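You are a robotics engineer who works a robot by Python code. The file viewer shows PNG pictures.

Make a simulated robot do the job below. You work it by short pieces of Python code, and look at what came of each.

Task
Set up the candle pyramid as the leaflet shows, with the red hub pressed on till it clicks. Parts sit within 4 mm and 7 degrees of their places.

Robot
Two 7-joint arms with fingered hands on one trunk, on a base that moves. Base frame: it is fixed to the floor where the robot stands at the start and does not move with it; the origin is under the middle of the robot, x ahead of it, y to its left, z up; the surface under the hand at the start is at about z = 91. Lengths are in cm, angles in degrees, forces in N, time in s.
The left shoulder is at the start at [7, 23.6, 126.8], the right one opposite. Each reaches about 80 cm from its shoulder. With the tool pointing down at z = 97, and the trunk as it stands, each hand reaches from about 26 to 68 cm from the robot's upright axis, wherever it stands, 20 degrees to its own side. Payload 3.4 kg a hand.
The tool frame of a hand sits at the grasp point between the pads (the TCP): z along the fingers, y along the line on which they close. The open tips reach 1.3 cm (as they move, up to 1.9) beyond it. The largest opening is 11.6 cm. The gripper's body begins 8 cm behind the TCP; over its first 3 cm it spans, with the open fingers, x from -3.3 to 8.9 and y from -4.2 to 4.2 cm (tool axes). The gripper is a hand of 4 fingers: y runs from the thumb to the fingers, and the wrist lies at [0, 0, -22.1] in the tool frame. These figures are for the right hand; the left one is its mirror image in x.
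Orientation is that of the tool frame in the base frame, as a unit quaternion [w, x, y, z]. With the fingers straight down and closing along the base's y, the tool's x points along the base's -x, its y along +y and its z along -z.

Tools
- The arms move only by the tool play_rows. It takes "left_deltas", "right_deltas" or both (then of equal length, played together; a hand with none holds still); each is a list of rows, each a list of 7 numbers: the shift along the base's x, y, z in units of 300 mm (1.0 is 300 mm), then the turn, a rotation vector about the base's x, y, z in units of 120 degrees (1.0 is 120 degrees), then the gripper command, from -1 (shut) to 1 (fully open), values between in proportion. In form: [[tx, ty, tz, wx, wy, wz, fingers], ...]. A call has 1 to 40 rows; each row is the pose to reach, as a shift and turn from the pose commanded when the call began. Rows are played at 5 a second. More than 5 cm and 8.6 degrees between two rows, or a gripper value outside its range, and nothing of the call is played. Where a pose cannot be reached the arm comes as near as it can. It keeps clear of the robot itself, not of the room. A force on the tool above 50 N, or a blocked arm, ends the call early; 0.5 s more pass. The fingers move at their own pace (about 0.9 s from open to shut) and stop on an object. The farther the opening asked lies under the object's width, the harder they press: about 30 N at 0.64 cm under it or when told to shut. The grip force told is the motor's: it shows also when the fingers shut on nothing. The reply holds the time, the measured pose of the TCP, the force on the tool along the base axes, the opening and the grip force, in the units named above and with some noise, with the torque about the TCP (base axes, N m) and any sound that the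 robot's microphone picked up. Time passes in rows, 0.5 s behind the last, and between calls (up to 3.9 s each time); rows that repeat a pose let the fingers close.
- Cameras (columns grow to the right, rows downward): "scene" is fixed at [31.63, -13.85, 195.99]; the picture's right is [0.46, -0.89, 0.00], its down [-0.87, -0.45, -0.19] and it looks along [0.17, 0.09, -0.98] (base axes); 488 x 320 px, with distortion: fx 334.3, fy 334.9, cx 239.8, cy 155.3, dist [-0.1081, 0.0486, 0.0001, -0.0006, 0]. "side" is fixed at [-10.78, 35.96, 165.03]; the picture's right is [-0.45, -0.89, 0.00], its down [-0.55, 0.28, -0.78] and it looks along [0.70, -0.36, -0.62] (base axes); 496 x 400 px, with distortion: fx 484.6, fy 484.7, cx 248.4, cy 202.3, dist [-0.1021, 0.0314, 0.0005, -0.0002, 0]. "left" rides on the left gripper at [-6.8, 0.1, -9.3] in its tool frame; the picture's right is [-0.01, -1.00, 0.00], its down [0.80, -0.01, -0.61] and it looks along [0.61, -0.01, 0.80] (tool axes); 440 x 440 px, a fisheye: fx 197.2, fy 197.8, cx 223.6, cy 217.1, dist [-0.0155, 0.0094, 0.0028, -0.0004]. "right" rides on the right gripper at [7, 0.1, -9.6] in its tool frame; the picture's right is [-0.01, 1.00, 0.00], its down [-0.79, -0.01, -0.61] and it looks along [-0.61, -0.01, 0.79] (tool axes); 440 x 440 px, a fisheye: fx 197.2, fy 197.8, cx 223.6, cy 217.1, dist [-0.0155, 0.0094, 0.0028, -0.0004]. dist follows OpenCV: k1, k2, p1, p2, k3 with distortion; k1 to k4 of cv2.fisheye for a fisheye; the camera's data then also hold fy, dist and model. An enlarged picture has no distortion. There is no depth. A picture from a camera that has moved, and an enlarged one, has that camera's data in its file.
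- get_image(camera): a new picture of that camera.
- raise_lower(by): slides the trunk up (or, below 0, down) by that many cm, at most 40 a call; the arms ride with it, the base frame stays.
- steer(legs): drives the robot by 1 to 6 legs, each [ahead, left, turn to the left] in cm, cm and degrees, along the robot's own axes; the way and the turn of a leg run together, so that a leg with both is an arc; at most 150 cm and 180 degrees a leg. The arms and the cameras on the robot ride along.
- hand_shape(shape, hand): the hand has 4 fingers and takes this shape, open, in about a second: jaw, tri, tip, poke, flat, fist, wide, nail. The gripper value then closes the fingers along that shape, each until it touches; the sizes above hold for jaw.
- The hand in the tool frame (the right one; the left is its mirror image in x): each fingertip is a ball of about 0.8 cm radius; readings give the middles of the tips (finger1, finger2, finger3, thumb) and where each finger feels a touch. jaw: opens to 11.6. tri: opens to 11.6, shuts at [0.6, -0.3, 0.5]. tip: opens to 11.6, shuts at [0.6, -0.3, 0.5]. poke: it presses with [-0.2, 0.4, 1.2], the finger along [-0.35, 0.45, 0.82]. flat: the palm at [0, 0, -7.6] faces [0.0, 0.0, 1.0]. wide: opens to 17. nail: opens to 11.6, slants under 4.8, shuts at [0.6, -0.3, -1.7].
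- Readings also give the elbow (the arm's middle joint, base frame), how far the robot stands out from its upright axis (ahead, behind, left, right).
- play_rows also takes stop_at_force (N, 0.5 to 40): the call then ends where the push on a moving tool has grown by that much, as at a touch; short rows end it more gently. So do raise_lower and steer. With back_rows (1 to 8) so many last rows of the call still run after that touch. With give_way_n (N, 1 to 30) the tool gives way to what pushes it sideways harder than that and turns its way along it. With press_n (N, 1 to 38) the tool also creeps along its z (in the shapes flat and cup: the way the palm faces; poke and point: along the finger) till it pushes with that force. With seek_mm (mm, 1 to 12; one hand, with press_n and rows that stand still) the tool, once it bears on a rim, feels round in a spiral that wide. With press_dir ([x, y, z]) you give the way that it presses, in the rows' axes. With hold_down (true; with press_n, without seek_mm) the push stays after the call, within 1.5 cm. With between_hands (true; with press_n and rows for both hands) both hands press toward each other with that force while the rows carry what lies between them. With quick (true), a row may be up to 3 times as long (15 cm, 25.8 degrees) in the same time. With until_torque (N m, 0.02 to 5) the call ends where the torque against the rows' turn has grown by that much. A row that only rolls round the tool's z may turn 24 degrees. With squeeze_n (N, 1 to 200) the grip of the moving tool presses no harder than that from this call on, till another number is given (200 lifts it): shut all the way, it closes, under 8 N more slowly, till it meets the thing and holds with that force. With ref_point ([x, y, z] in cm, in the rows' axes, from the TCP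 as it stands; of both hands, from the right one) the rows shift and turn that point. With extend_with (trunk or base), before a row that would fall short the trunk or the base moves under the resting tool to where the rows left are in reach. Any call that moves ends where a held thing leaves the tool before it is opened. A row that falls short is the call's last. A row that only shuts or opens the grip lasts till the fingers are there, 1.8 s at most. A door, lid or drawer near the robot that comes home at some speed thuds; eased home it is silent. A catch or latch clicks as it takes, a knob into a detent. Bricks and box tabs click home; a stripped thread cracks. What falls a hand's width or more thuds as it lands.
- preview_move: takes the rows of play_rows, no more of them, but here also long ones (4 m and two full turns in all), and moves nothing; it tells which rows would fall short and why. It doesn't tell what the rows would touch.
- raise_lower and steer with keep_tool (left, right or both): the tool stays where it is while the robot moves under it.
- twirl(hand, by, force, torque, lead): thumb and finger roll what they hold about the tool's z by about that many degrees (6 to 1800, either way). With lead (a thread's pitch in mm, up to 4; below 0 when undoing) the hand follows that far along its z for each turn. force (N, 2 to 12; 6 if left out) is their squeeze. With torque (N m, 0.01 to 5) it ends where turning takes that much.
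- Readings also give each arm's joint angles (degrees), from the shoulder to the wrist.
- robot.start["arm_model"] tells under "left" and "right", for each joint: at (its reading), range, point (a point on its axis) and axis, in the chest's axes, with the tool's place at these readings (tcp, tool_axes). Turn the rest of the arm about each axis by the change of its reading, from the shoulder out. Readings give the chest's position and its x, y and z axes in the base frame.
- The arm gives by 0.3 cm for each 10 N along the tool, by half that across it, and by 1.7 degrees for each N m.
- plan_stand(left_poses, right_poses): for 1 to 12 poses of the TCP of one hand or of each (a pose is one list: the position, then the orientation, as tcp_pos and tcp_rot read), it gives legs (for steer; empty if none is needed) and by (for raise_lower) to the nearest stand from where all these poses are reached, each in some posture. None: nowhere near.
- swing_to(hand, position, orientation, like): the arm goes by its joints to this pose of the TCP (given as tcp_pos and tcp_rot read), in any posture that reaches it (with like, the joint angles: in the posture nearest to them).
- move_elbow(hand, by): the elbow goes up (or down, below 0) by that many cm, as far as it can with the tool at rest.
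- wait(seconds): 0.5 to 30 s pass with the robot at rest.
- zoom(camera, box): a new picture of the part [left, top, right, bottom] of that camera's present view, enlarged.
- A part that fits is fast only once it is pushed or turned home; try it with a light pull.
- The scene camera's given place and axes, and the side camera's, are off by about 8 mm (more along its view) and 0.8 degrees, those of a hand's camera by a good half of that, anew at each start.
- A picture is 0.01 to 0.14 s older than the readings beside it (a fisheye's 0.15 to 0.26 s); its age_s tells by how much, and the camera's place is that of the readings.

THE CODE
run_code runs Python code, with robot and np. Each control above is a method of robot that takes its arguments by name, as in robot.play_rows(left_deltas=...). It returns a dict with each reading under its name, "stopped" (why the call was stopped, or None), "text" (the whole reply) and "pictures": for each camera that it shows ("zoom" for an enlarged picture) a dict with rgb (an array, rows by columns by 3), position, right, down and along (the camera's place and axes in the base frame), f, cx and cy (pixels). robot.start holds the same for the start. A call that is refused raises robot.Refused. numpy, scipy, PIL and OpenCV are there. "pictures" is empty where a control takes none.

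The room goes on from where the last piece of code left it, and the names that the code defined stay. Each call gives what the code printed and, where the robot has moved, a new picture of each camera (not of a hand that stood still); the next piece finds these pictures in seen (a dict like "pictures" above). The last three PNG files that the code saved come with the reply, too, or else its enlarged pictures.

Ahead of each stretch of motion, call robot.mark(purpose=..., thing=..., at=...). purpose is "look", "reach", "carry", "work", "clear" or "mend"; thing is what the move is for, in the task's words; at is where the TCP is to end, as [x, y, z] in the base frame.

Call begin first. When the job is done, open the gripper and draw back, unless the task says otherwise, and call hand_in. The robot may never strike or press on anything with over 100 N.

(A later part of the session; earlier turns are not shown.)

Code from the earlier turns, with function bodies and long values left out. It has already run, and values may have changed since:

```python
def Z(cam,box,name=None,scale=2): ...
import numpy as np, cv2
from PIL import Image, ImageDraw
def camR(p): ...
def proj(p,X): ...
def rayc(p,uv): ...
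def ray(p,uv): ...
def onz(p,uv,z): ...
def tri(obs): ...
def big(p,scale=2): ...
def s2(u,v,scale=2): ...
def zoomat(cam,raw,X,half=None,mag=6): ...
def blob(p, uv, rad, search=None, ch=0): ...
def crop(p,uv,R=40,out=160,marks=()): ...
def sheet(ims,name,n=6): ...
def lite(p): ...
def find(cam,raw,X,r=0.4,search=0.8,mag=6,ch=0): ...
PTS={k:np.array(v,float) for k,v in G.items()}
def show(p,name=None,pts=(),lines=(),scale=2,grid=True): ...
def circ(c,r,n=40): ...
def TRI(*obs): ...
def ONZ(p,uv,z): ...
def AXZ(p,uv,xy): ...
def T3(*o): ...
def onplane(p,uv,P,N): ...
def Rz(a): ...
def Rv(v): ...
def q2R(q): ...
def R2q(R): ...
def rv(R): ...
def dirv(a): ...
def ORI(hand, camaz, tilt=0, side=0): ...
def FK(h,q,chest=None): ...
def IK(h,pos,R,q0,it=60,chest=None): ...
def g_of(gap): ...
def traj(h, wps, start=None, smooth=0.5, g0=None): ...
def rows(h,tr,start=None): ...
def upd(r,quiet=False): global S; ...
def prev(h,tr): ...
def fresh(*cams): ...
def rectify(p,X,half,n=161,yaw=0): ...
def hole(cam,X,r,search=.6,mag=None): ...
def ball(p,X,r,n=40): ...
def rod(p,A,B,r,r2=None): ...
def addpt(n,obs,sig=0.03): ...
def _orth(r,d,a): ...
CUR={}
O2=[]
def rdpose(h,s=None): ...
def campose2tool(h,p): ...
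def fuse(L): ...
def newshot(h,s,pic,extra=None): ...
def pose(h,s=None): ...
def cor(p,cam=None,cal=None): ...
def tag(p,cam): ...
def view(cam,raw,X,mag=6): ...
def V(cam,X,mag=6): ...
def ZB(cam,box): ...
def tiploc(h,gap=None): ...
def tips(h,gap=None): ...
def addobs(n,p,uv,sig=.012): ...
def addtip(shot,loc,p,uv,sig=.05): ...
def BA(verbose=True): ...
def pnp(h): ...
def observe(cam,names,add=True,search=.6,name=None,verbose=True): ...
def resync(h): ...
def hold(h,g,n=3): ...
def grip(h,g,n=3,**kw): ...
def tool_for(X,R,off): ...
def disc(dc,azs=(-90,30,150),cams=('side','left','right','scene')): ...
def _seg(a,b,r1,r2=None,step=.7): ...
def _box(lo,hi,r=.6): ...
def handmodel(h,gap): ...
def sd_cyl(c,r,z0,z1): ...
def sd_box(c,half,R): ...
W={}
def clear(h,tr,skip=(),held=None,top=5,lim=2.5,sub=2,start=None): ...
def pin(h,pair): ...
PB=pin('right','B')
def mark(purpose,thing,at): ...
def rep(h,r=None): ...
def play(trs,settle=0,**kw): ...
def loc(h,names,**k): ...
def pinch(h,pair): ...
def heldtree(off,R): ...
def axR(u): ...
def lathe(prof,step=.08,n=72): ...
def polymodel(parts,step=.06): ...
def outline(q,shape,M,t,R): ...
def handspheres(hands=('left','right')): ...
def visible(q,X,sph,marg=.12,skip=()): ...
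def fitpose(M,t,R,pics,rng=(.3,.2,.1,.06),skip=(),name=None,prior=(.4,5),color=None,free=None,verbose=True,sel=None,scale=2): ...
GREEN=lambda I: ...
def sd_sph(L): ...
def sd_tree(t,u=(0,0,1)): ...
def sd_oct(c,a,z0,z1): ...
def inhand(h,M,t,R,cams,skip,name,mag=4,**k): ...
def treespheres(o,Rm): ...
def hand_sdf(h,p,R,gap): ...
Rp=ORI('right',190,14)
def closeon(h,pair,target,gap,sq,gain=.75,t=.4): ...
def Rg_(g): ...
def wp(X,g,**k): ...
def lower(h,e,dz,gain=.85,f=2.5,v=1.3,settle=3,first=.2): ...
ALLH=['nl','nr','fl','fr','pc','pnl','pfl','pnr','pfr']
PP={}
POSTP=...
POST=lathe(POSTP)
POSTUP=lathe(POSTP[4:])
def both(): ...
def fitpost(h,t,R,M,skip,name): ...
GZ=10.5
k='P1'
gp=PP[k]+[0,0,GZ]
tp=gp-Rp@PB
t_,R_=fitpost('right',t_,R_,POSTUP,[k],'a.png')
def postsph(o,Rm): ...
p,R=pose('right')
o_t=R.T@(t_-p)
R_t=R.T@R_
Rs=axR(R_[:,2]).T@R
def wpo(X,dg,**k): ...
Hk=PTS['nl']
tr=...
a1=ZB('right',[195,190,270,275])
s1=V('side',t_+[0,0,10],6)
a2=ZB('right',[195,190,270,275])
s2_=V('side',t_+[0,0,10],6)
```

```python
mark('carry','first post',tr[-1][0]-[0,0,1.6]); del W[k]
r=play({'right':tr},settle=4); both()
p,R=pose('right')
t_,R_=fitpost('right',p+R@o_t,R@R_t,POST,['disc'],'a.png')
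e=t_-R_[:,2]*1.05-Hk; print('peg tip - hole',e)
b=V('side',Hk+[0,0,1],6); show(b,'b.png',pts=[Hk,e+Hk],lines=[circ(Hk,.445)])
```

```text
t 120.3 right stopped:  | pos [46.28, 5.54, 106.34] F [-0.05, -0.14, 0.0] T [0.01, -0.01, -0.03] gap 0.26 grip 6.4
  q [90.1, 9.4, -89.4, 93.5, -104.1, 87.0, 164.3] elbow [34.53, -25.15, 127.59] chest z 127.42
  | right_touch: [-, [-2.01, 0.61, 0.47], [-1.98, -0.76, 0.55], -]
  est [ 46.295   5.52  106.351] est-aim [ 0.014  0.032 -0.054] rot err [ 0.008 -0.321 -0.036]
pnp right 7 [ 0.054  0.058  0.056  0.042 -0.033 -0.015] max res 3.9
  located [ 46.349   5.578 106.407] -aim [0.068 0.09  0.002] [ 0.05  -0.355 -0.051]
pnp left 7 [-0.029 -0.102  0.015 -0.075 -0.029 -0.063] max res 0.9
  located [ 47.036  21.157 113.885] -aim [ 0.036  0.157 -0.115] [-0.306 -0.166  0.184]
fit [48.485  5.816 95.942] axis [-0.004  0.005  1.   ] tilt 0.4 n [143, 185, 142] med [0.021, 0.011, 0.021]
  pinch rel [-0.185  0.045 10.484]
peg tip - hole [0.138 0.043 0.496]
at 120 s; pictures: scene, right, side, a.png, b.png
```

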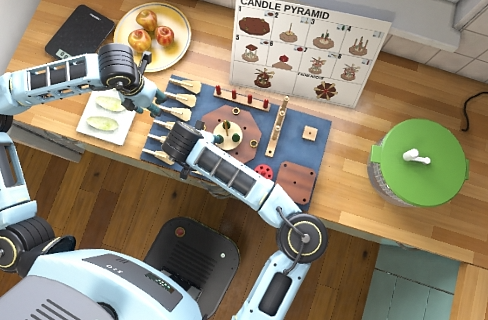

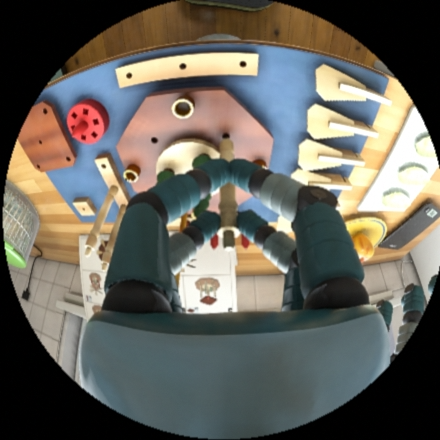

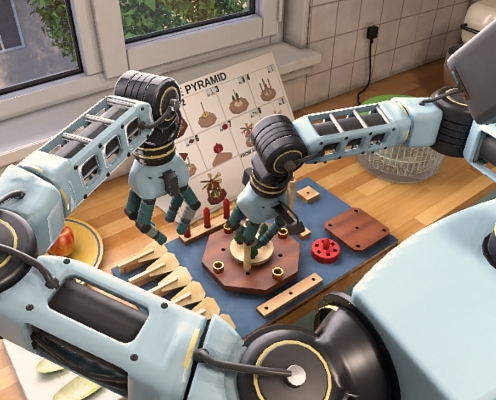

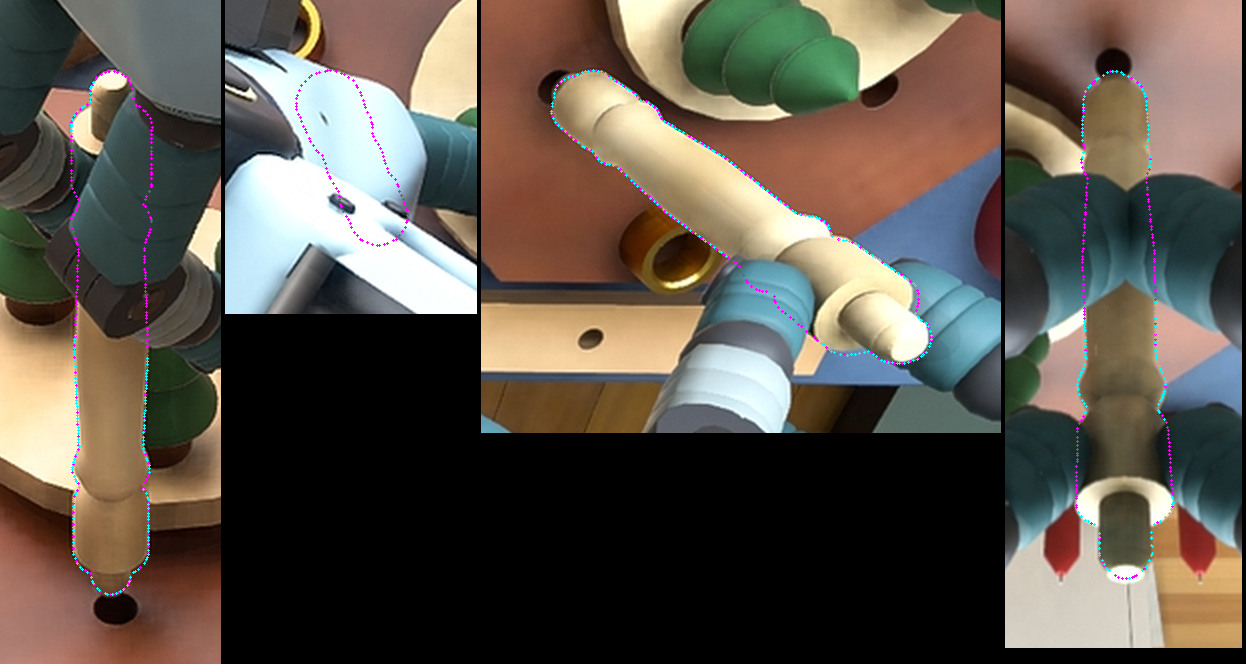

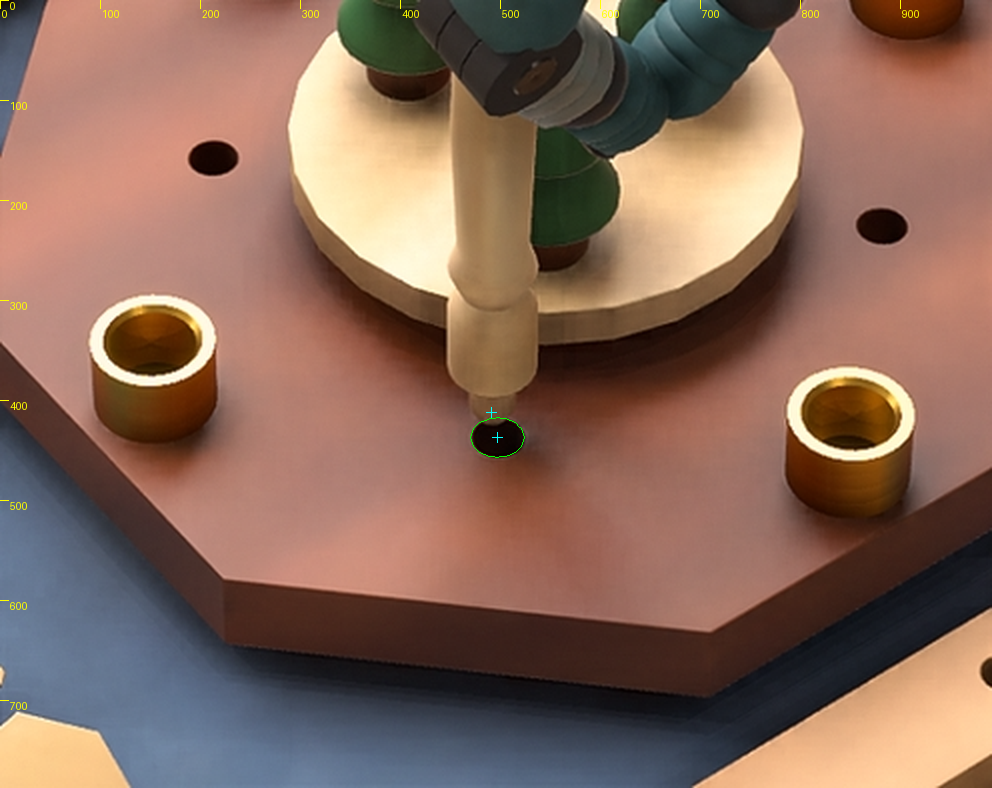

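```python
O2[:]=[o for o in O2 if not(o['n']=='nl' and o['shot'] in(CUR['right'],CUR['left']))]; ALLH.remove('nl')
p0=pose('right')[0]
r=lower('right',e,Hk[2]-t_[2]-.08,gain=.8,v=1.5); both()
t_,R_=fitpost('right',t_+pose('right')[0]-p0,R_,POSTUP,['disc'],'a.png'); print('foot-hole',t_-Hk)
b=V('side',Hk+[0,0,1],6); show(b,'b.png',lines=[circ(Hk,.74)])
```

```text
t 122.8 right stopped:  | pos [46.11, 5.41, 104.59] F [-0.15, 0.16, -0.55] T [0.02, 0.01, 0.01] gap 0.26 grip 7.0
  q [88.6, 9.6, -90.8, 94.1, -105.7, 85.6, 165.1] elbow [34.73, -25.43, 126.87] chest z 127.43
  | right_touch: [-, [-2.07, 0.65, 0.59], [-2.05, -0.73, 0.46], -]
  est [ 46.195   5.513 104.742] est-aim [-0.043 -0.031 -0.039] rot err [-0.029 -0.003 -0.017]
pnp right 5 [-0.062 -0.029 -0.044 -0.053  0.03   0.062] max res 1.3
  located [ 46.134   5.484 104.698] -aim [-0.105 -0.06  -0.083] [-0.082  0.027  0.044]
pnp left 7 [-0.03  -0.099  0.016 -0.073 -0.028 -0.064] max res 0.9
  located [ 47.035  21.16  113.886] -aim [ 0.035  0.16  -0.114] [-0.304 -0.165  0.185]
fit [48.318  5.729 94.257] axis [-0.007  0.005  1.   ] tilt 0.5 n [125, 174, 146] med [0.014, 0.01, 0.014]
  pinch rel [-0.202  0.036 10.46 ]
foot-hole [-0.034 -0.039 -0.139]
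at 123 s; pictures: scene, right, side, a.png, b.png
```

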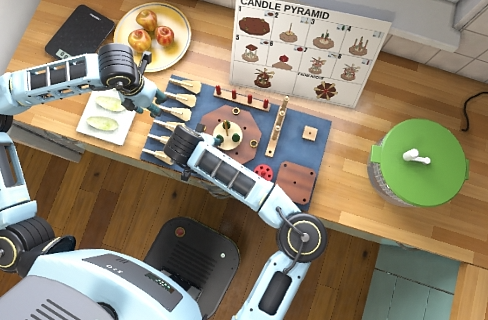

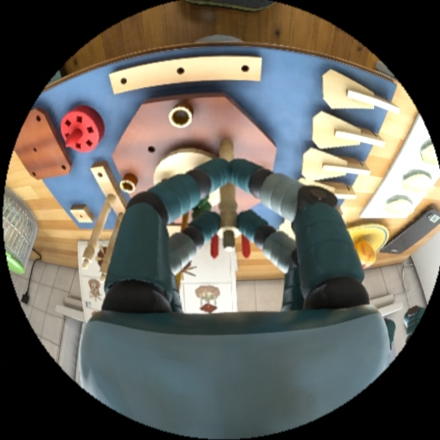

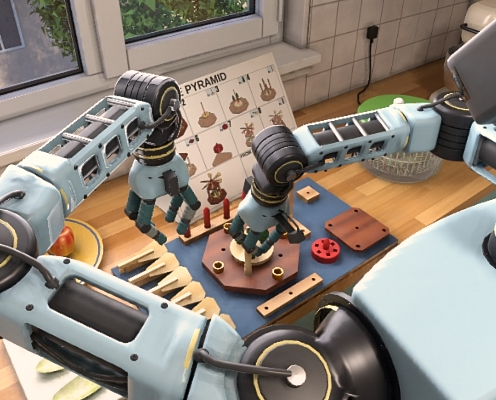

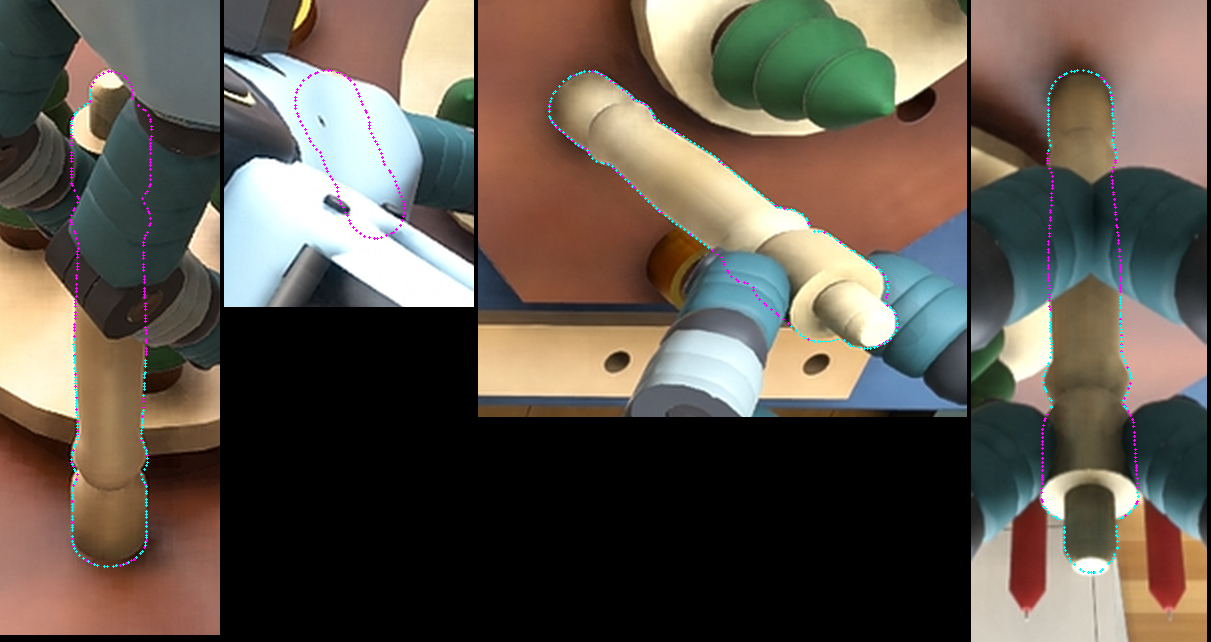

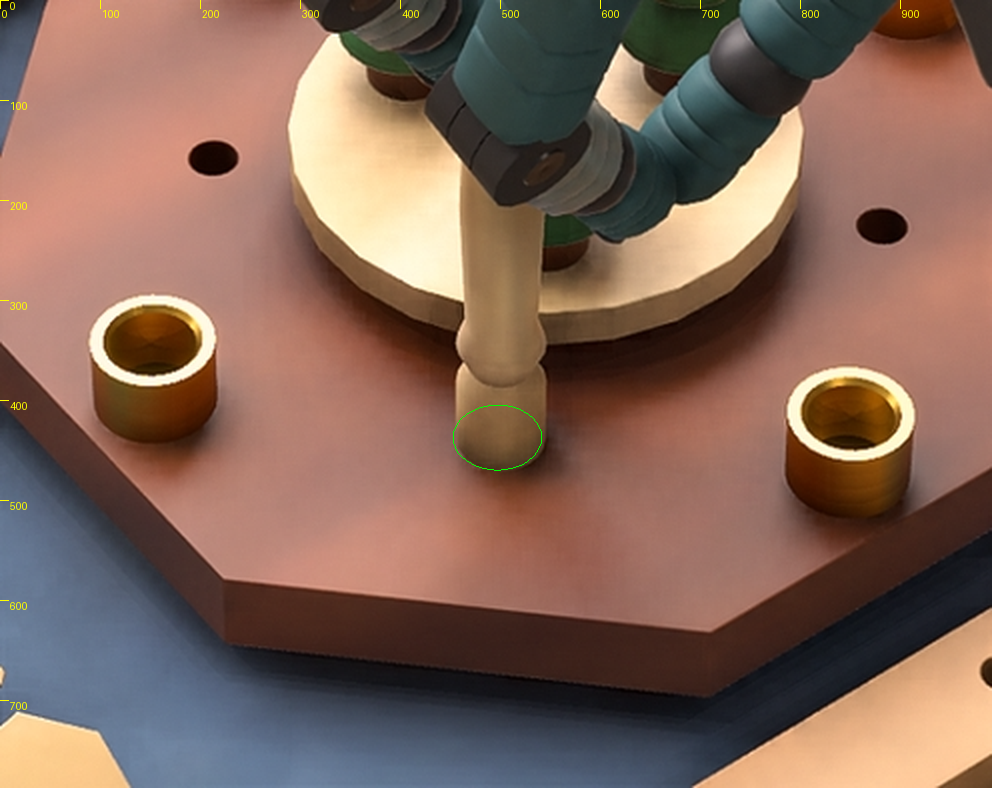

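```python
def release(h,gap,dp,thing,v=9):
    p,R=pose(h); tr=hold(h,g_of(gap),2)+traj(h,[dict(p=p+np.array(dp,float),v=v)],g0=g_of(gap),smooth=.3)
    clear(h,tr[2:],start=(p,R)); mark('clear',thing,tr[-1][0]); return play({h:tr})
def wpp(h,pair,X,R,**k): return dict(p=np.array(X,float)-R@pin(h,pair),R=R,**k)
W['Pnl']=sd_cyl(Hk,.75,94,106.7)
r=release('right',2.8,[-.6,-.1,4],'first post')
k='P2'; gp=PP[k]+[0,0,GZ]; Rp=ORI('right',190,14)
tr=traj('right',[wpp('right','B',[48,-4,109.8],Rp,v=16),wpp('right','B',gp+[-1.5,0,5],Rp,v=16),wpp('right','B',gp+[0,0,3.3],Rp,v=8),wpp('right','B',gp+[0,0,.6],Rp,v=4)]); clear('right',tr)
mark('reach','second post',gp-Rp@PB)
r=play({'right':tr},settle=3); both()
t_,R_=fitpost('right',PP[k],np.eye(3),POSTUP,[k],'a.png')
fitpost('right',Hk,np.eye(3),POSTUP,['Pnl','disc'],'b.png')
```

```text
clearance (4 rows): B/Pnl 0.6@0
t 125.0 right stopped:  | pos [45.43, 5.48, 108.61] F [0.4, -0.5, -0.9] T [-0.02, -0.02, -0.02] gap 2.68 grip 0.2
  q [92.0, 10.1, -87.1, 95.5, -102.1, 89.6, 165.1] elbow [34.67, -25.71, 128.56] chest z 127.42
  est [ 45.518   5.393 108.697] est-aim [-0.016  0.01  -0.001] rot err [ 0.079 -0.045 -0.058]
clearance (15 rows): B/P2 0.6@12, B/Pnl 1.4@1
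t 128.7 right stopped:  | pos [57.75, -10.78, 104.34] F [-0.22, -0.03, -0.03] T [0.0, 0.02, 0.03] gap 2.68 grip 0.1
  q [86.7, 30.1, -87.8, 84.6, -102.9, 80.2, 135.2] elbow [32.09, -34.84, 126.06] chest z 127.43
  est [ 57.778 -10.848 104.339] est-aim [-0.01  -0.024  0.002] rot err [ 0.013 -0.078  0.056]
pnp right 5 [-0.072 -0.022  0.068 -0.036  0.091 -0.007] max res 0.6
  located [ 57.706 -10.87  104.406] -aim [-0.082 -0.046  0.07 ] [-0.022  0.012  0.05 ]
pnp left 6 [-0.008 -0.088  0.027 -0.038 -0.008  0.034] max res 0.6
  located [ 47.039  21.075 113.912] -aim [ 0.039  0.075 -0.088] [-0.244 -0.135  0.2  ]
fit [ 59.683 -10.462  93.298] axis [-0.003  0.002  1.   ] tilt 0.2 n [151, 137, 239] med [0.012, 0.024, 0.012]
  pinch rel [-0.038 -0.088 11.107]
fit [48.313  5.731 94.296] axis [0.    0.002 1.   ] tilt 0.1 n [262, 100, 193, 158] med [0.011, 0.011, 0.012, 0.016]
  pinch rel [ 11.3   -16.285  10.073]
at 129 s; pictures: scene, right, side, a.png, b.png
```

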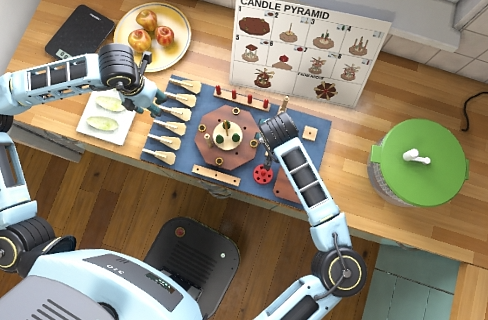

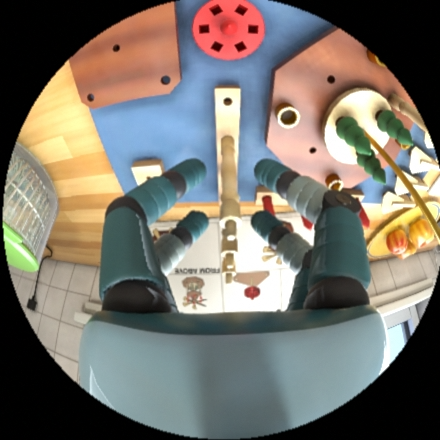

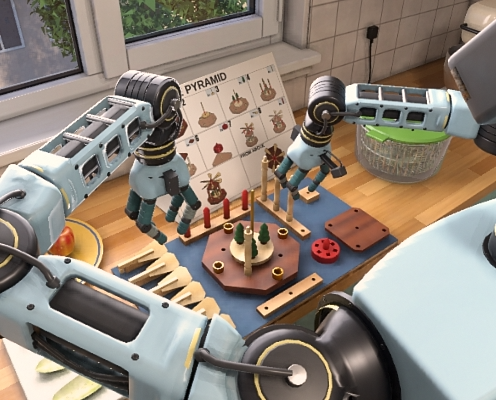

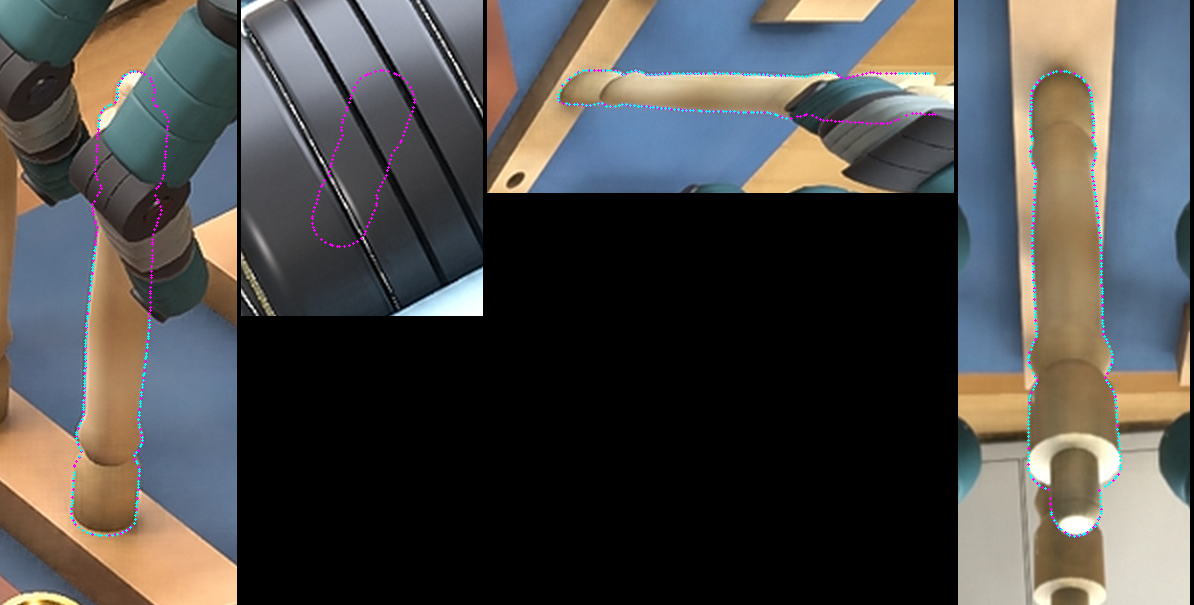

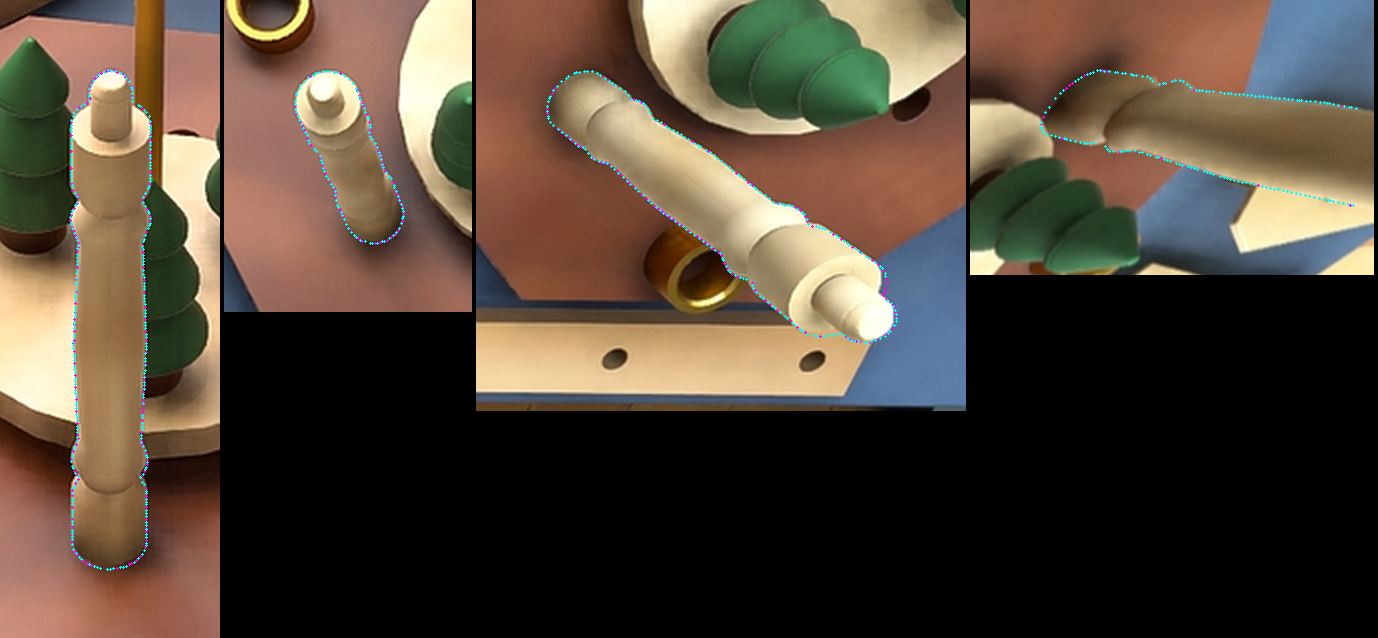

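```python
r=closeon('right','B',t_+R_[:,2]*GZ,2.3,7,gain=.7); both()
t_,R_=fitpost('right',t_,R_,POSTUP,[k],None)
p,R=pose('right'); o_t=R.T@(t_-p); R_t=R.T@R_; Rs=axR(R_[:,2]).T@R
Hk=PTS['nr']; ALLH.remove('nr')
tr=traj('right',[dict(p=p+[0,0,2],v=5),wpo(t_+[-1,0,5.1],0,v=10),wpo([51.5,-6.5,98.4],10,v=13),wpo(Hk+[0,0,3.3],15,v=8),wpo(Hk+[0,0,1.5],15,v=3)])
clear('right',tr,held=postsph(o_t,R_t),skip=[k],top=8)
off_ok=np.linalg.norm((R_.T@(pinch('right','B')-t_))[:2])<.25
if off_ok:
    mark('carry','second post',tr[-1][0]-[0,0,1.6]); del W[k]
    r=play({'right':tr},settle=4); both()
    p,R=pose('right')
    t_,R_=fitpost('right',p+R@o_t,R@R_t,POST,['disc'],'a.png')
    e=t_-R_[:,2]*1.05-Hk; print('peg tip - hole',e)
    b=V('side',Hk+[0,0,1],6); show(b,'b.png',pts=[Hk,e+Hk],lines=[circ(Hk,.445)])
```

```text
t 131.2 right stopped:  | pos [57.87, -10.88, 103.69] F [-0.12, -0.05, 0.06] T [-0.01, -0.01, -0.02] gap 0.28 grip 7.5
  q [86.0, 29.9, -88.1, 84.1, -103.4, 79.4, 135.1] elbow [32.03, -35.08, 125.92] chest z 127.43
  | right_touch: [-, [-1.84, 0.76, 0.43], [-1.87, -0.71, 0.47], -]
  est [ 57.764 -10.815 103.776] est-aim [ 0.03  -0.006 -0.023] rot err [ 0.039 -0.07  -0.017]
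  tips [[1.86, 0.67, 0.45], [-1.93, 1.32, 0.48], [-1.92, -1.32, 0.47], [1.96, -0.51, 0.41]]
pnp right 5 [ 0.024 -0.029 -0.091 -0.047 -0.035  0.029] max res 0.5
  located [ 57.788 -10.844 103.686] -aim [ 0.054 -0.035 -0.114] [-0.007 -0.105  0.012]
pnp left 6 [-0.002 -0.087  0.023 -0.037 -0.009  0.036] max res 0.5
  located [ 47.045  21.076 113.908] -aim [ 0.045  0.076 -0.092] [-0.239 -0.139  0.202]
fit [ 59.689 -10.494  93.322] axis [-0.002  0.     1.   ] tilt 0.1 n [169, 137, 163] med [0.013, 0.027, 0.013]
  pinch rel [ 0.026 -0.017 10.365]
clearance (15 rows): held/mat 0.2@0, held/base 0.4@14, held/disc 0.8@14, held/cup280 1.7@7, held/T270 2.1@12
t 135.1 right stopped:  | pos [48.23, -3.32, 106.3] F [0.47, 0.05, -0.22] T [0.0, -0.03, 0.0] gap 0.28 grip 7.2
  q [88.5, 28.6, -87.5, 103.5, -101.3, 83.1, 140.3] elbow [32.47, -34.02, 126.99] chest z 127.41
  | right_touch: [-, [-1.89, 0.71, 0.49], [-1.79, -0.67, 0.59], -]
  est [ 48.181  -3.319 106.28 ] est-aim [ 0.095 -0.007  0.01 ] rot err [ 0.042  0.341 -0.069]
pnp right 5 [-0.001 -0.017  0.009 -0.06   0.017  0.074] max res 0.5
  located [ 48.181  -3.336 106.289] -aim [ 0.095 -0.023  0.019] [-0.018  0.358  0.005]
pnp left 5 [-0.006 -0.067  0.007 -0.086 -0.036  0.004] max res 0.6
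  located [ 47.041  21.115 113.882] -aim [ 0.041  0.115 -0.118] [-0.296 -0.162  0.173]
fit [49.79  -2.489 95.896] axis [ 0.006 -0.002  1.   ] tilt 0.4 n [217, 184, 164] med [0.011, 0.017, 0.012]
  pinch rel [ 0.079 -0.023 10.38 ]
peg tip - hole [-0.029 -0.005  0.443]
at 135 s; pictures: scene, right, side, a.png, b.png
```

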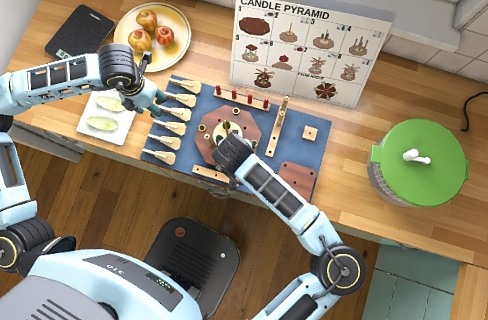

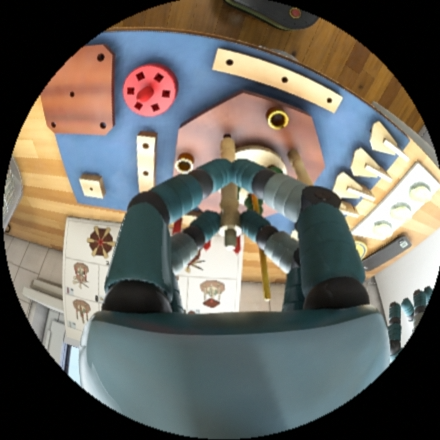

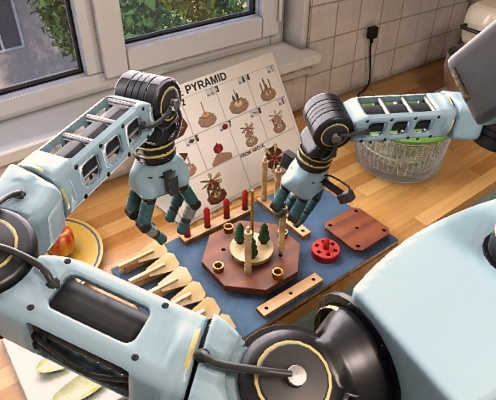

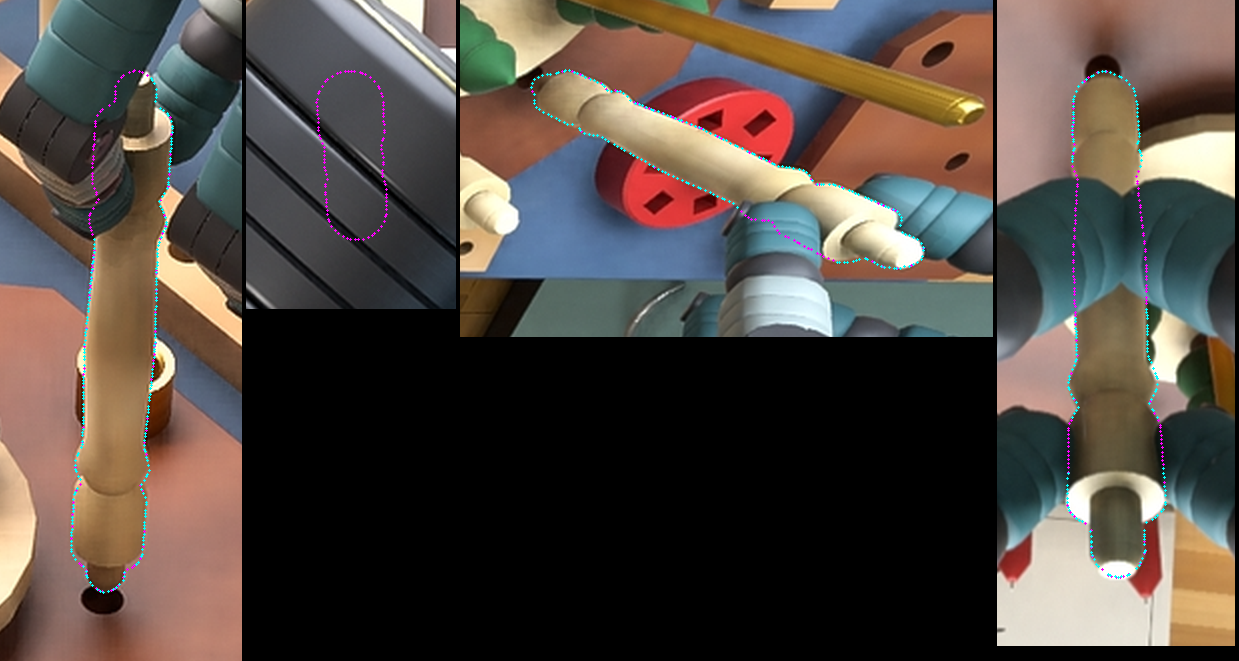

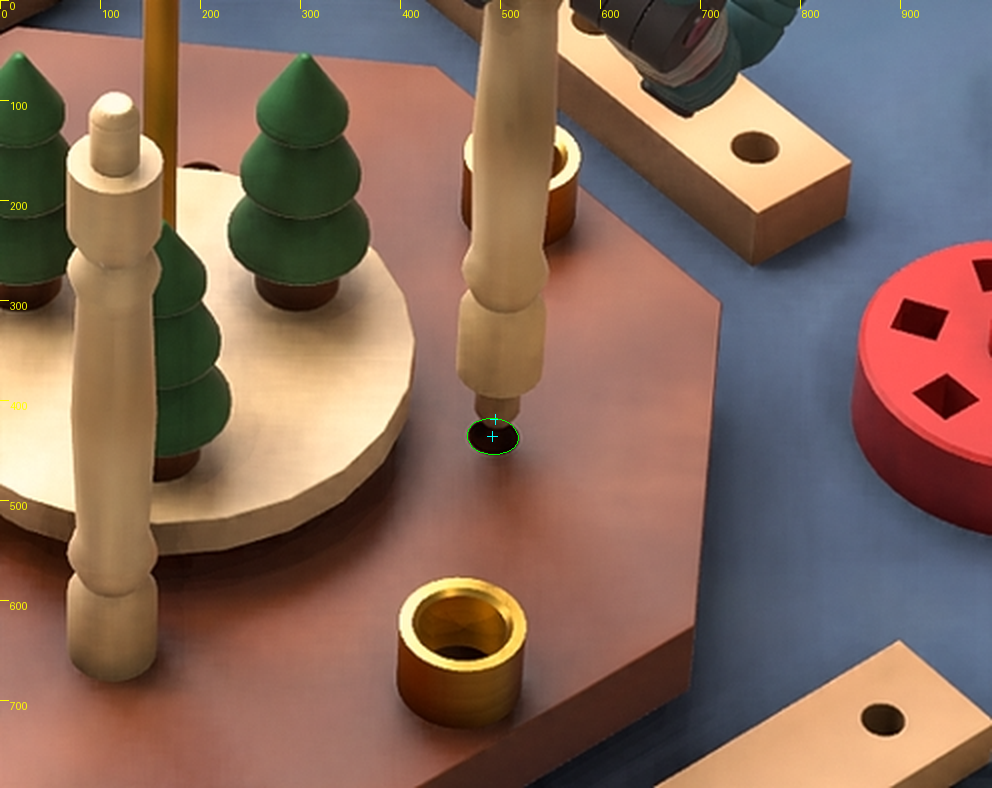

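```python
def seatpost(name):
    global t_,R_
    p0=pose('right')[0]
    r=lower('right',e,Hk[2]-t_[2]-.12,gain=.8,v=1.5); both()
    t_,R_=fitpost('right',t_+pose('right')[0]-p0,R_,POSTUP,['disc'],name); print('foot-hole',t_-Hk)
    return abs(t_[2]-Hk[2])<.22 and np.linalg.norm((t_-Hk)[:2])<.15
if seatpost('b.png'):
    W['Pnr']=sd_cyl(Hk,.75,94,106.7)
    r=release('right',2.8,[-.5,-.6,4],'second post')
    k='P3'; gp=PP[k]+[0,0,GZ]; Rp=ORI('right',192,15)
    tr=traj('right',[wpp('right','B',[52,-7.5,109.6],ORI('right',200,14),v=16),wpp('right','B',gp+[-1.5,0,5],Rp,v=16),wpp('right','B',gp+[0,0,3.3],Rp,v=8),wpp('right','B',gp+[0,0,.6],Rp,v=4)]); clear('right',tr)
    mark('reach','third post',gp-Rp@PB)
    r=play({'right':tr},settle=3); both()
    t_,R_=fitpost('right',PP[k],np.eye(3),POSTUP,[k],'a.png')
```

```text
t 137.5 right stopped:  | pos [48.22, -3.39, 104.75] F [0.04, -0.28, -0.09] T [-0.02, -0.01, -0.02] gap 0.28 grip 6.9
  q [87.1, 28.6, -88.6, 103.4, -103.0, 81.7, 140.4] elbow [32.34, -34.21, 126.11] chest z 127.41
  | right_touch: [-, [-1.89, 0.67, 0.52], [-1.89, -0.68, 0.51], -]
  est [ 48.215  -3.333 104.714] est-aim [ 0.012 -0.001  0.038] rot err [ 0.015  0.017 -0.034]
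pnp right 4 [ 0.004  0.002  0.018 -0.062 -0.033  0.044] max res 0.5
  located [ 48.219  -3.331 104.732] -aim [0.015 0.001 0.056] [-0.047 -0.016  0.009]
pnp left 6 [-0.01  -0.083  0.004 -0.095 -0.016  0.007] max res 0.7
  located [ 47.046  21.109 113.879] -aim [ 0.046  0.109 -0.121] [-0.305 -0.141  0.176]
fit [49.842 -2.48  94.371] axis [ 0.005 -0.002  1.   ] tilt 0.3 n [207, 159, 160] med [0.011, 0.016, 0.013]
  pinch rel [ 0.071 -0.03  10.348]
foot-hole [ 0.03   0.003 -0.032]
clearance (4 rows): B/Pnr 0.4@1
t 139.8 right stopped:  | pos [47.78, -4.0, 108.72] F [0.5, 0.1, -0.7] T [0.03, 0.0, 0.02] gap 2.82 grip 0.0
  q [90.4, 30.1, -85.2, 105.2, -98.9, 85.7, 140.1] elbow [32.11, -34.93, 127.81] chest z 127.41
  est [ 47.744  -3.946 108.734] est-aim [ 0.025 -0.015  0.002] rot err [ 0.071 -0.018 -0.041]
clearance (13 rows): B/P3 0.6@10, B/Pnr 1.4@0
t 143.0 right stopped:  | pos [62.3, -10.05, 104.42] F [0.01, 0.1, -0.1] T [-0.03, 0.01, 0.03] gap 2.83 grip 0.0
  q [86.8, 22.3, -87.8, 69.2, -102.1, 77.5, 125.9] elbow [33.33, -31.22, 126.26] chest z 127.46
  est [ 62.318 -10.071 104.35 ] est-aim [-0.002  0.015  0.02 ] rot err [-0.115 -0.068 -0.083]
pnp right 3 [-0.035  0.032 -0.014 -0.003  0.024 -0.012] max res 0.4
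  located [ 62.283 -10.039 104.336] -aim [-0.037  0.047  0.006] [-0.117 -0.045 -0.095]
pnp left 7 [-0.005 -0.075  0.007 -0.068 -0.038  0.022] max res 1.0
  located [ 47.041  21.102 113.887] -aim [ 0.041  0.102 -0.113] [-0.276 -0.165  0.188]
fit [64.188 -9.659 93.319] axis [-0.003 -0.001  1.   ] tilt 0.2 n [144, 159, 249] med [0.013, 0.022, 0.013]
  pinch rel [ 0.026  0.031 11.051]
at 143 s; pictures: scene, right, side, b.png, a.png
```

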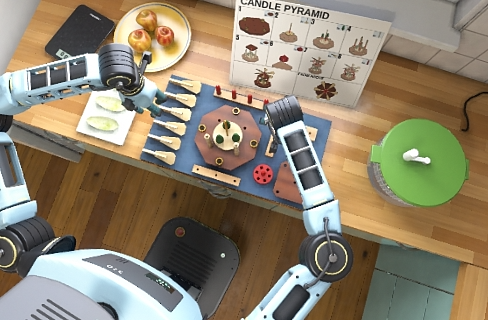

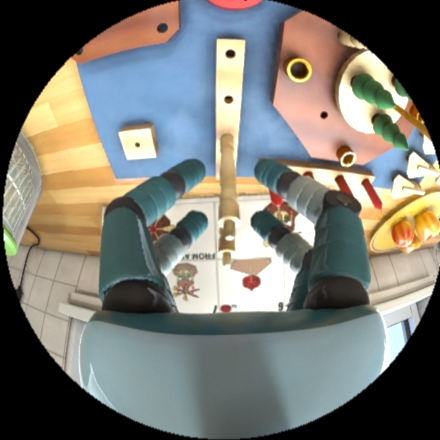

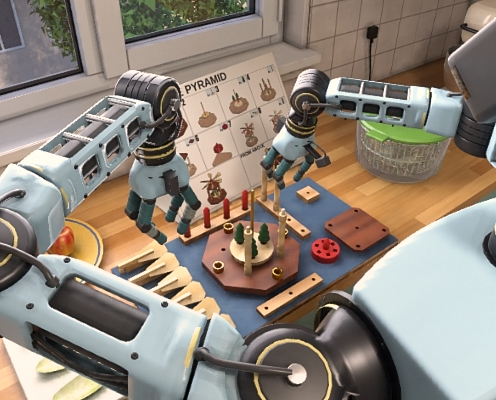

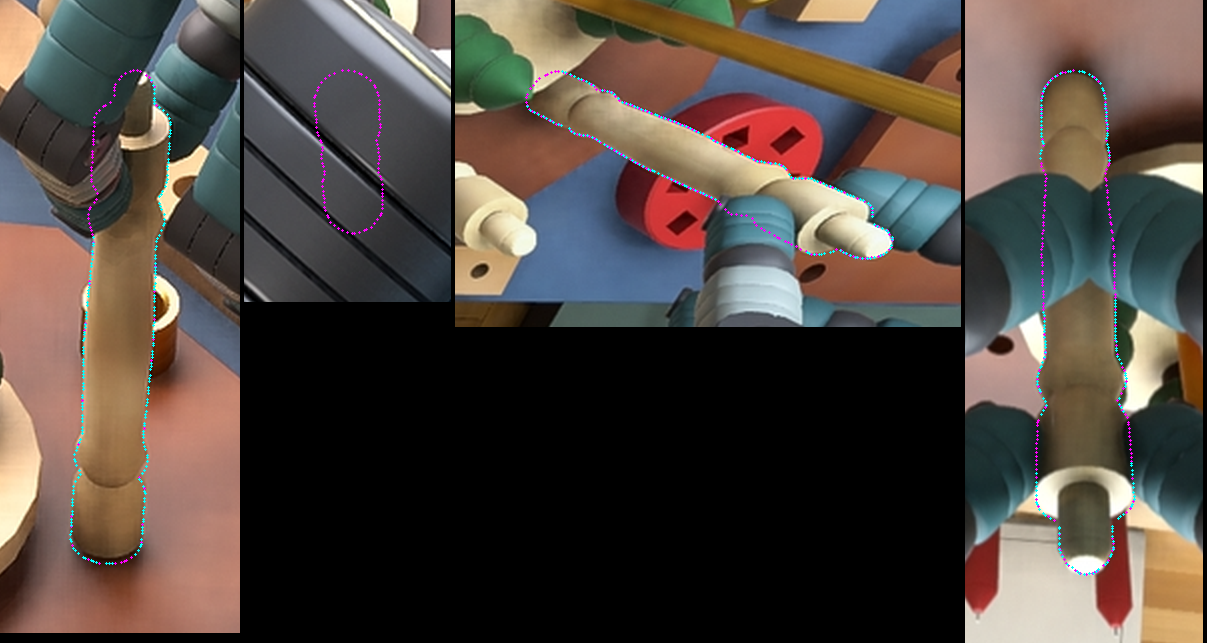

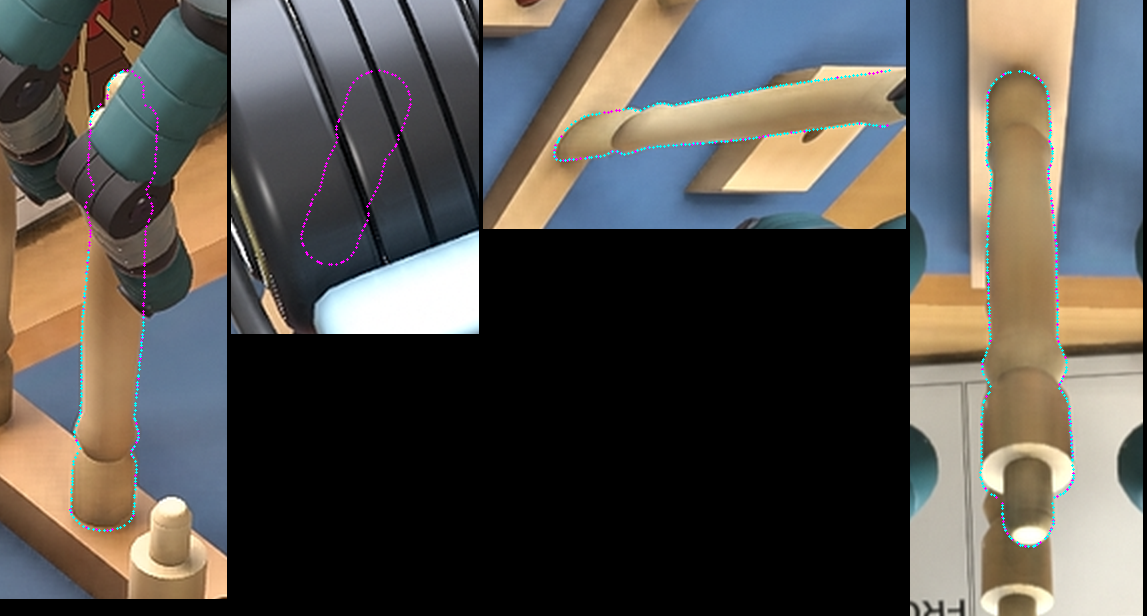

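```python
r=closeon('right','B',t_+R_[:,2]*GZ,2.3,7,gain=.7); both()
t_,R_=fitpost('right',t_,R_,POSTUP,[k],None)
p,R=pose('right'); o_t=R.T@(t_-p); R_t=R.T@R_; Rs=axR(R_[:,2]).T@R
Hk=PTS['fl']; ALLH.remove('fl')
for dg in (0,20,35,43,50,65,90):
    w=wpo(Hk,dg); print(dg+192,end=' '); clear('right',[(w['p'],w['R'],g_of(2.8)),(w['p']+[0,0,4],w['R'],g_of(2.8))],start=(w['p'],w['R']),skip=[k])
for dg in (43,):
    tr=traj('right',[dict(p=p+[0,0,2],v=5),wpo(t_+[-1,.5,5.5],0,v=10),wpo([62,0,99.5],18,v=13),wpo([60,7,99.5],dg-4,v=12),wpo(Hk+[0,0,3.6],dg,v=7),wpo(Hk+[0,0,1.5],dg,v=3)])
    clear('right',tr,held=postsph(o_t,R_t),skip=[k],top=8); prev('right',tr)
```

```text
t 145.3 right stopped:  | pos [62.15, -10.11, 103.71] F [0.1, 0.0, 0.12] T [0.02, 0.02, -0.01] gap 0.3 grip 6.8
  q [86.2, 22.5, -88.1, 69.3, -102.5, 76.9, 126.0] elbow [33.09, -31.4, 125.69] chest z 127.46
  | right_touch: [-, [-1.95, 0.68, 0.57], [-1.94, -0.75, 0.46], -]
  est [ 62.257 -10.071 103.779] est-aim [-0.009 -0.011 -0.006] rot err [-0.019 -0.019  0.011]
  tips [[1.9, 0.65, 0.41], [-1.92, 1.28, 0.45], [-1.92, -1.34, 0.33], [1.89, -0.55, 0.43]]
pnp right 3 [-0.033 -0.015 -0.032 -0.036  0.017 -0.006] max res 0.4
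  located [ 62.224 -10.086 103.747] -aim [-0.042 -0.026 -0.038] [-0.056 -0.001  0.005]
pnp left 7 [-0.011 -0.078  0.007 -0.067 -0.043  0.019] max res 1.0
  located [ 47.036  21.095 113.892] -aim [ 0.036  0.095 -0.108] [-0.273 -0.173  0.185]
fit [64.195 -9.676 93.354] axis [0.002 0.002 1.   ] tilt 0.2 n [172, 154, 158] med [0.012, 0.023, 0.013]
  pinch rel [-0.098 -0.029 10.426]
192 clearance (2 rows): A/spindle -1.0@0, B/spindle 1.3@0, palm/spindle 1.6@0, A/T30 2.5@0
212 clearance (2 rows): A/spindle -0.3@0, palm/spindle 1.2@0, A/Pnl 1.6@0, A/T30 2.0@0, B/spindle 2.5@0
227 clearance (2 rows): A/Pnl 0.5@0, A/spindle 0.9@0, palm/spindle 1.1@0, A/T30 1.9@0
235 clearance (2 rows): A/Pnl 0.4@0, palm/spindle 1.1@0, A/spindle 1.6@0, A/T30 2.0@0
242 clearance (2 rows): A/Pnl 0.6@0, A/spindle 1.0@0, palm/spindle 1.1@0, A/T30 2.2@0
257 clearance (2 rows): A/spindle -0.3@0, palm/spindle 1.2@0, A/Pnl 1.8@0, A/T30 2.3@0
282 clearance (2 rows): A/spindle -0.6@0, B/spindle 1.1@0, palm/spindle 1.7@0, A/T30 1.9@0
clearance (19 rows): held/mat 0.3@0, held/base 0.4@18, held/disc 0.7@18, A/spindle 1.2@15, held/T30 1.5@16, A/Pnl 1.8@18
19 rows; every row is in reach
at 145 s; pictures: scene, right, side, 1168_zoom.png, 1169_zoom.png, 1170_zoom.png
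```

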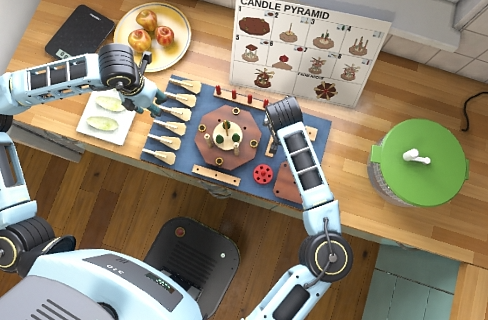

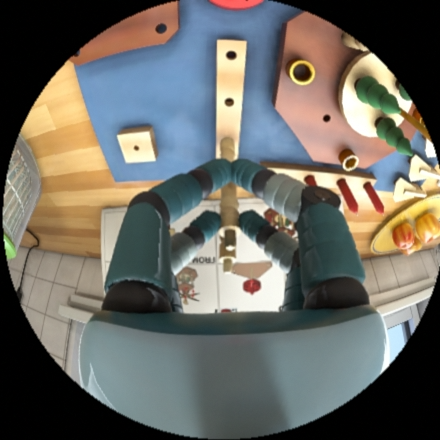

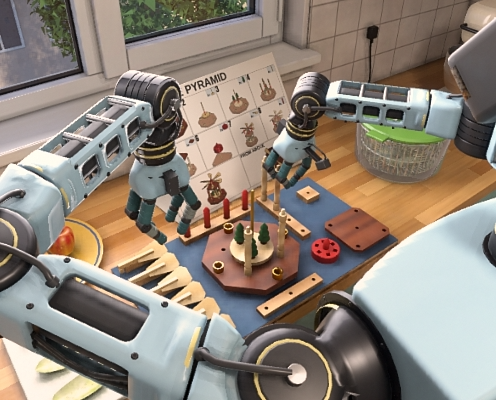

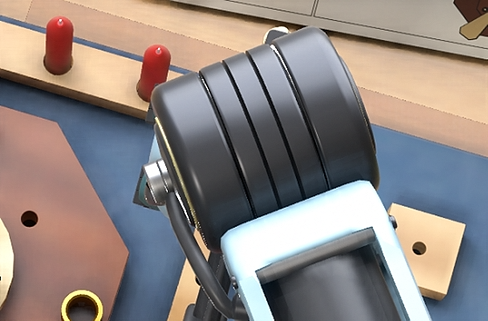

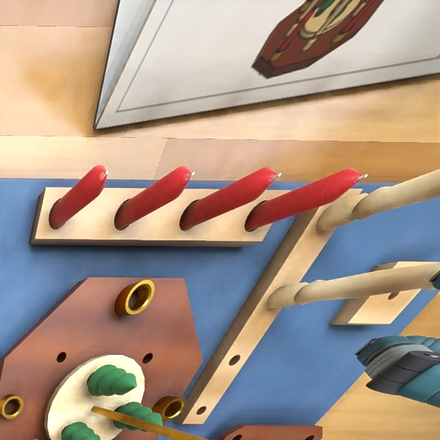

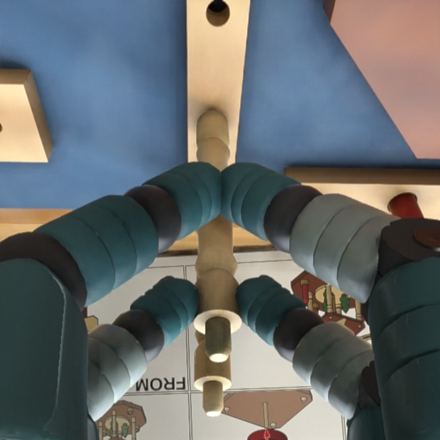

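```python
dg=45
tr=traj('right',[dict(p=p+[0,0,2],v=5),wpo(t_+[-1,.5,5.5],0,v=10),wpo([62,0,99.5],18,v=13),wpo([60,7.5,99.5],dg-3,v=12),wpo(Hk+[0,0,3.6],dg,v=7),wpo(Hk+[0,0,1.5],dg,v=3)])
clear('right',tr,held=postsph(o_t,R_t),skip=[k],top=8)
mark('carry','third post',tr[-1][0]-[0,0,1.6]); del W[k]
r=play({'right':tr},settle=4); both()
p,R=pose('right')
t_,R_=fitpost('right',p+R@o_t,R@R_t,POST,['disc'],'a.png')
e=t_-R_[:,2]*1.05-Hk; print('peg tip - hole',e)
b=V('side',Hk+[0,0,1],6); show(b,'b.png',pts=[Hk,e+Hk],lines=[circ(Hk,.445)])
```

```text
clearance (20 rows): held/mat 0.3@0, held/base 0.4@19, held/disc 0.7@19, A/spindle 1.1@16, held/T30 1.5@17, A/Pnl 1.9@19
t 150.2 right stopped:  | pos [55.56, 5.64, 106.27] F [0.0, 0.05, -0.41] T [-0.03, 0.03, 0.02] gap 0.32 grip 7.5
  q [86.7, 7.7, -84.5, 68.5, -95.9, 77.9, 93.8] elbow [34.53, -24.37, 126.18] chest z 127.46
  | right_touch: [-, [-2.01, 0.77, 0.47], [-1.99, -0.68, 0.52], -]
  est [ 55.54    5.592 106.328] est-aim [0.055 0.071 0.035] rot err [ 0.394 -0.015 -0.182]
pnp right 1 [-0.043  0.014 -0.014  0.024  0.05  -0.022] max res 0.2
  located [ 55.496   5.606 106.314] -aim [0.012 0.085 0.021] [ 0.419  0.034 -0.204]
pnp left 2 [ 0.025 -0.007  0.013 -0.076 -0.046  0.005] max res 0.4
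  located [ 46.999  21.193 113.915] -aim [-0.001  0.193 -0.085] [-0.29  -0.244  0.191]
fit [56.6    7.395 95.938] axis [ 0.001 -0.006  1.   ] tilt 0.4 n [179, 129, 97] med [0.015, 0.022, 0.014]
  pinch rel [-0.111 -0.04  10.426]
peg tip - hole [0.008 0.168 0.483]
at 150 s; pictures: scene, right, side, a.png, b.png
```

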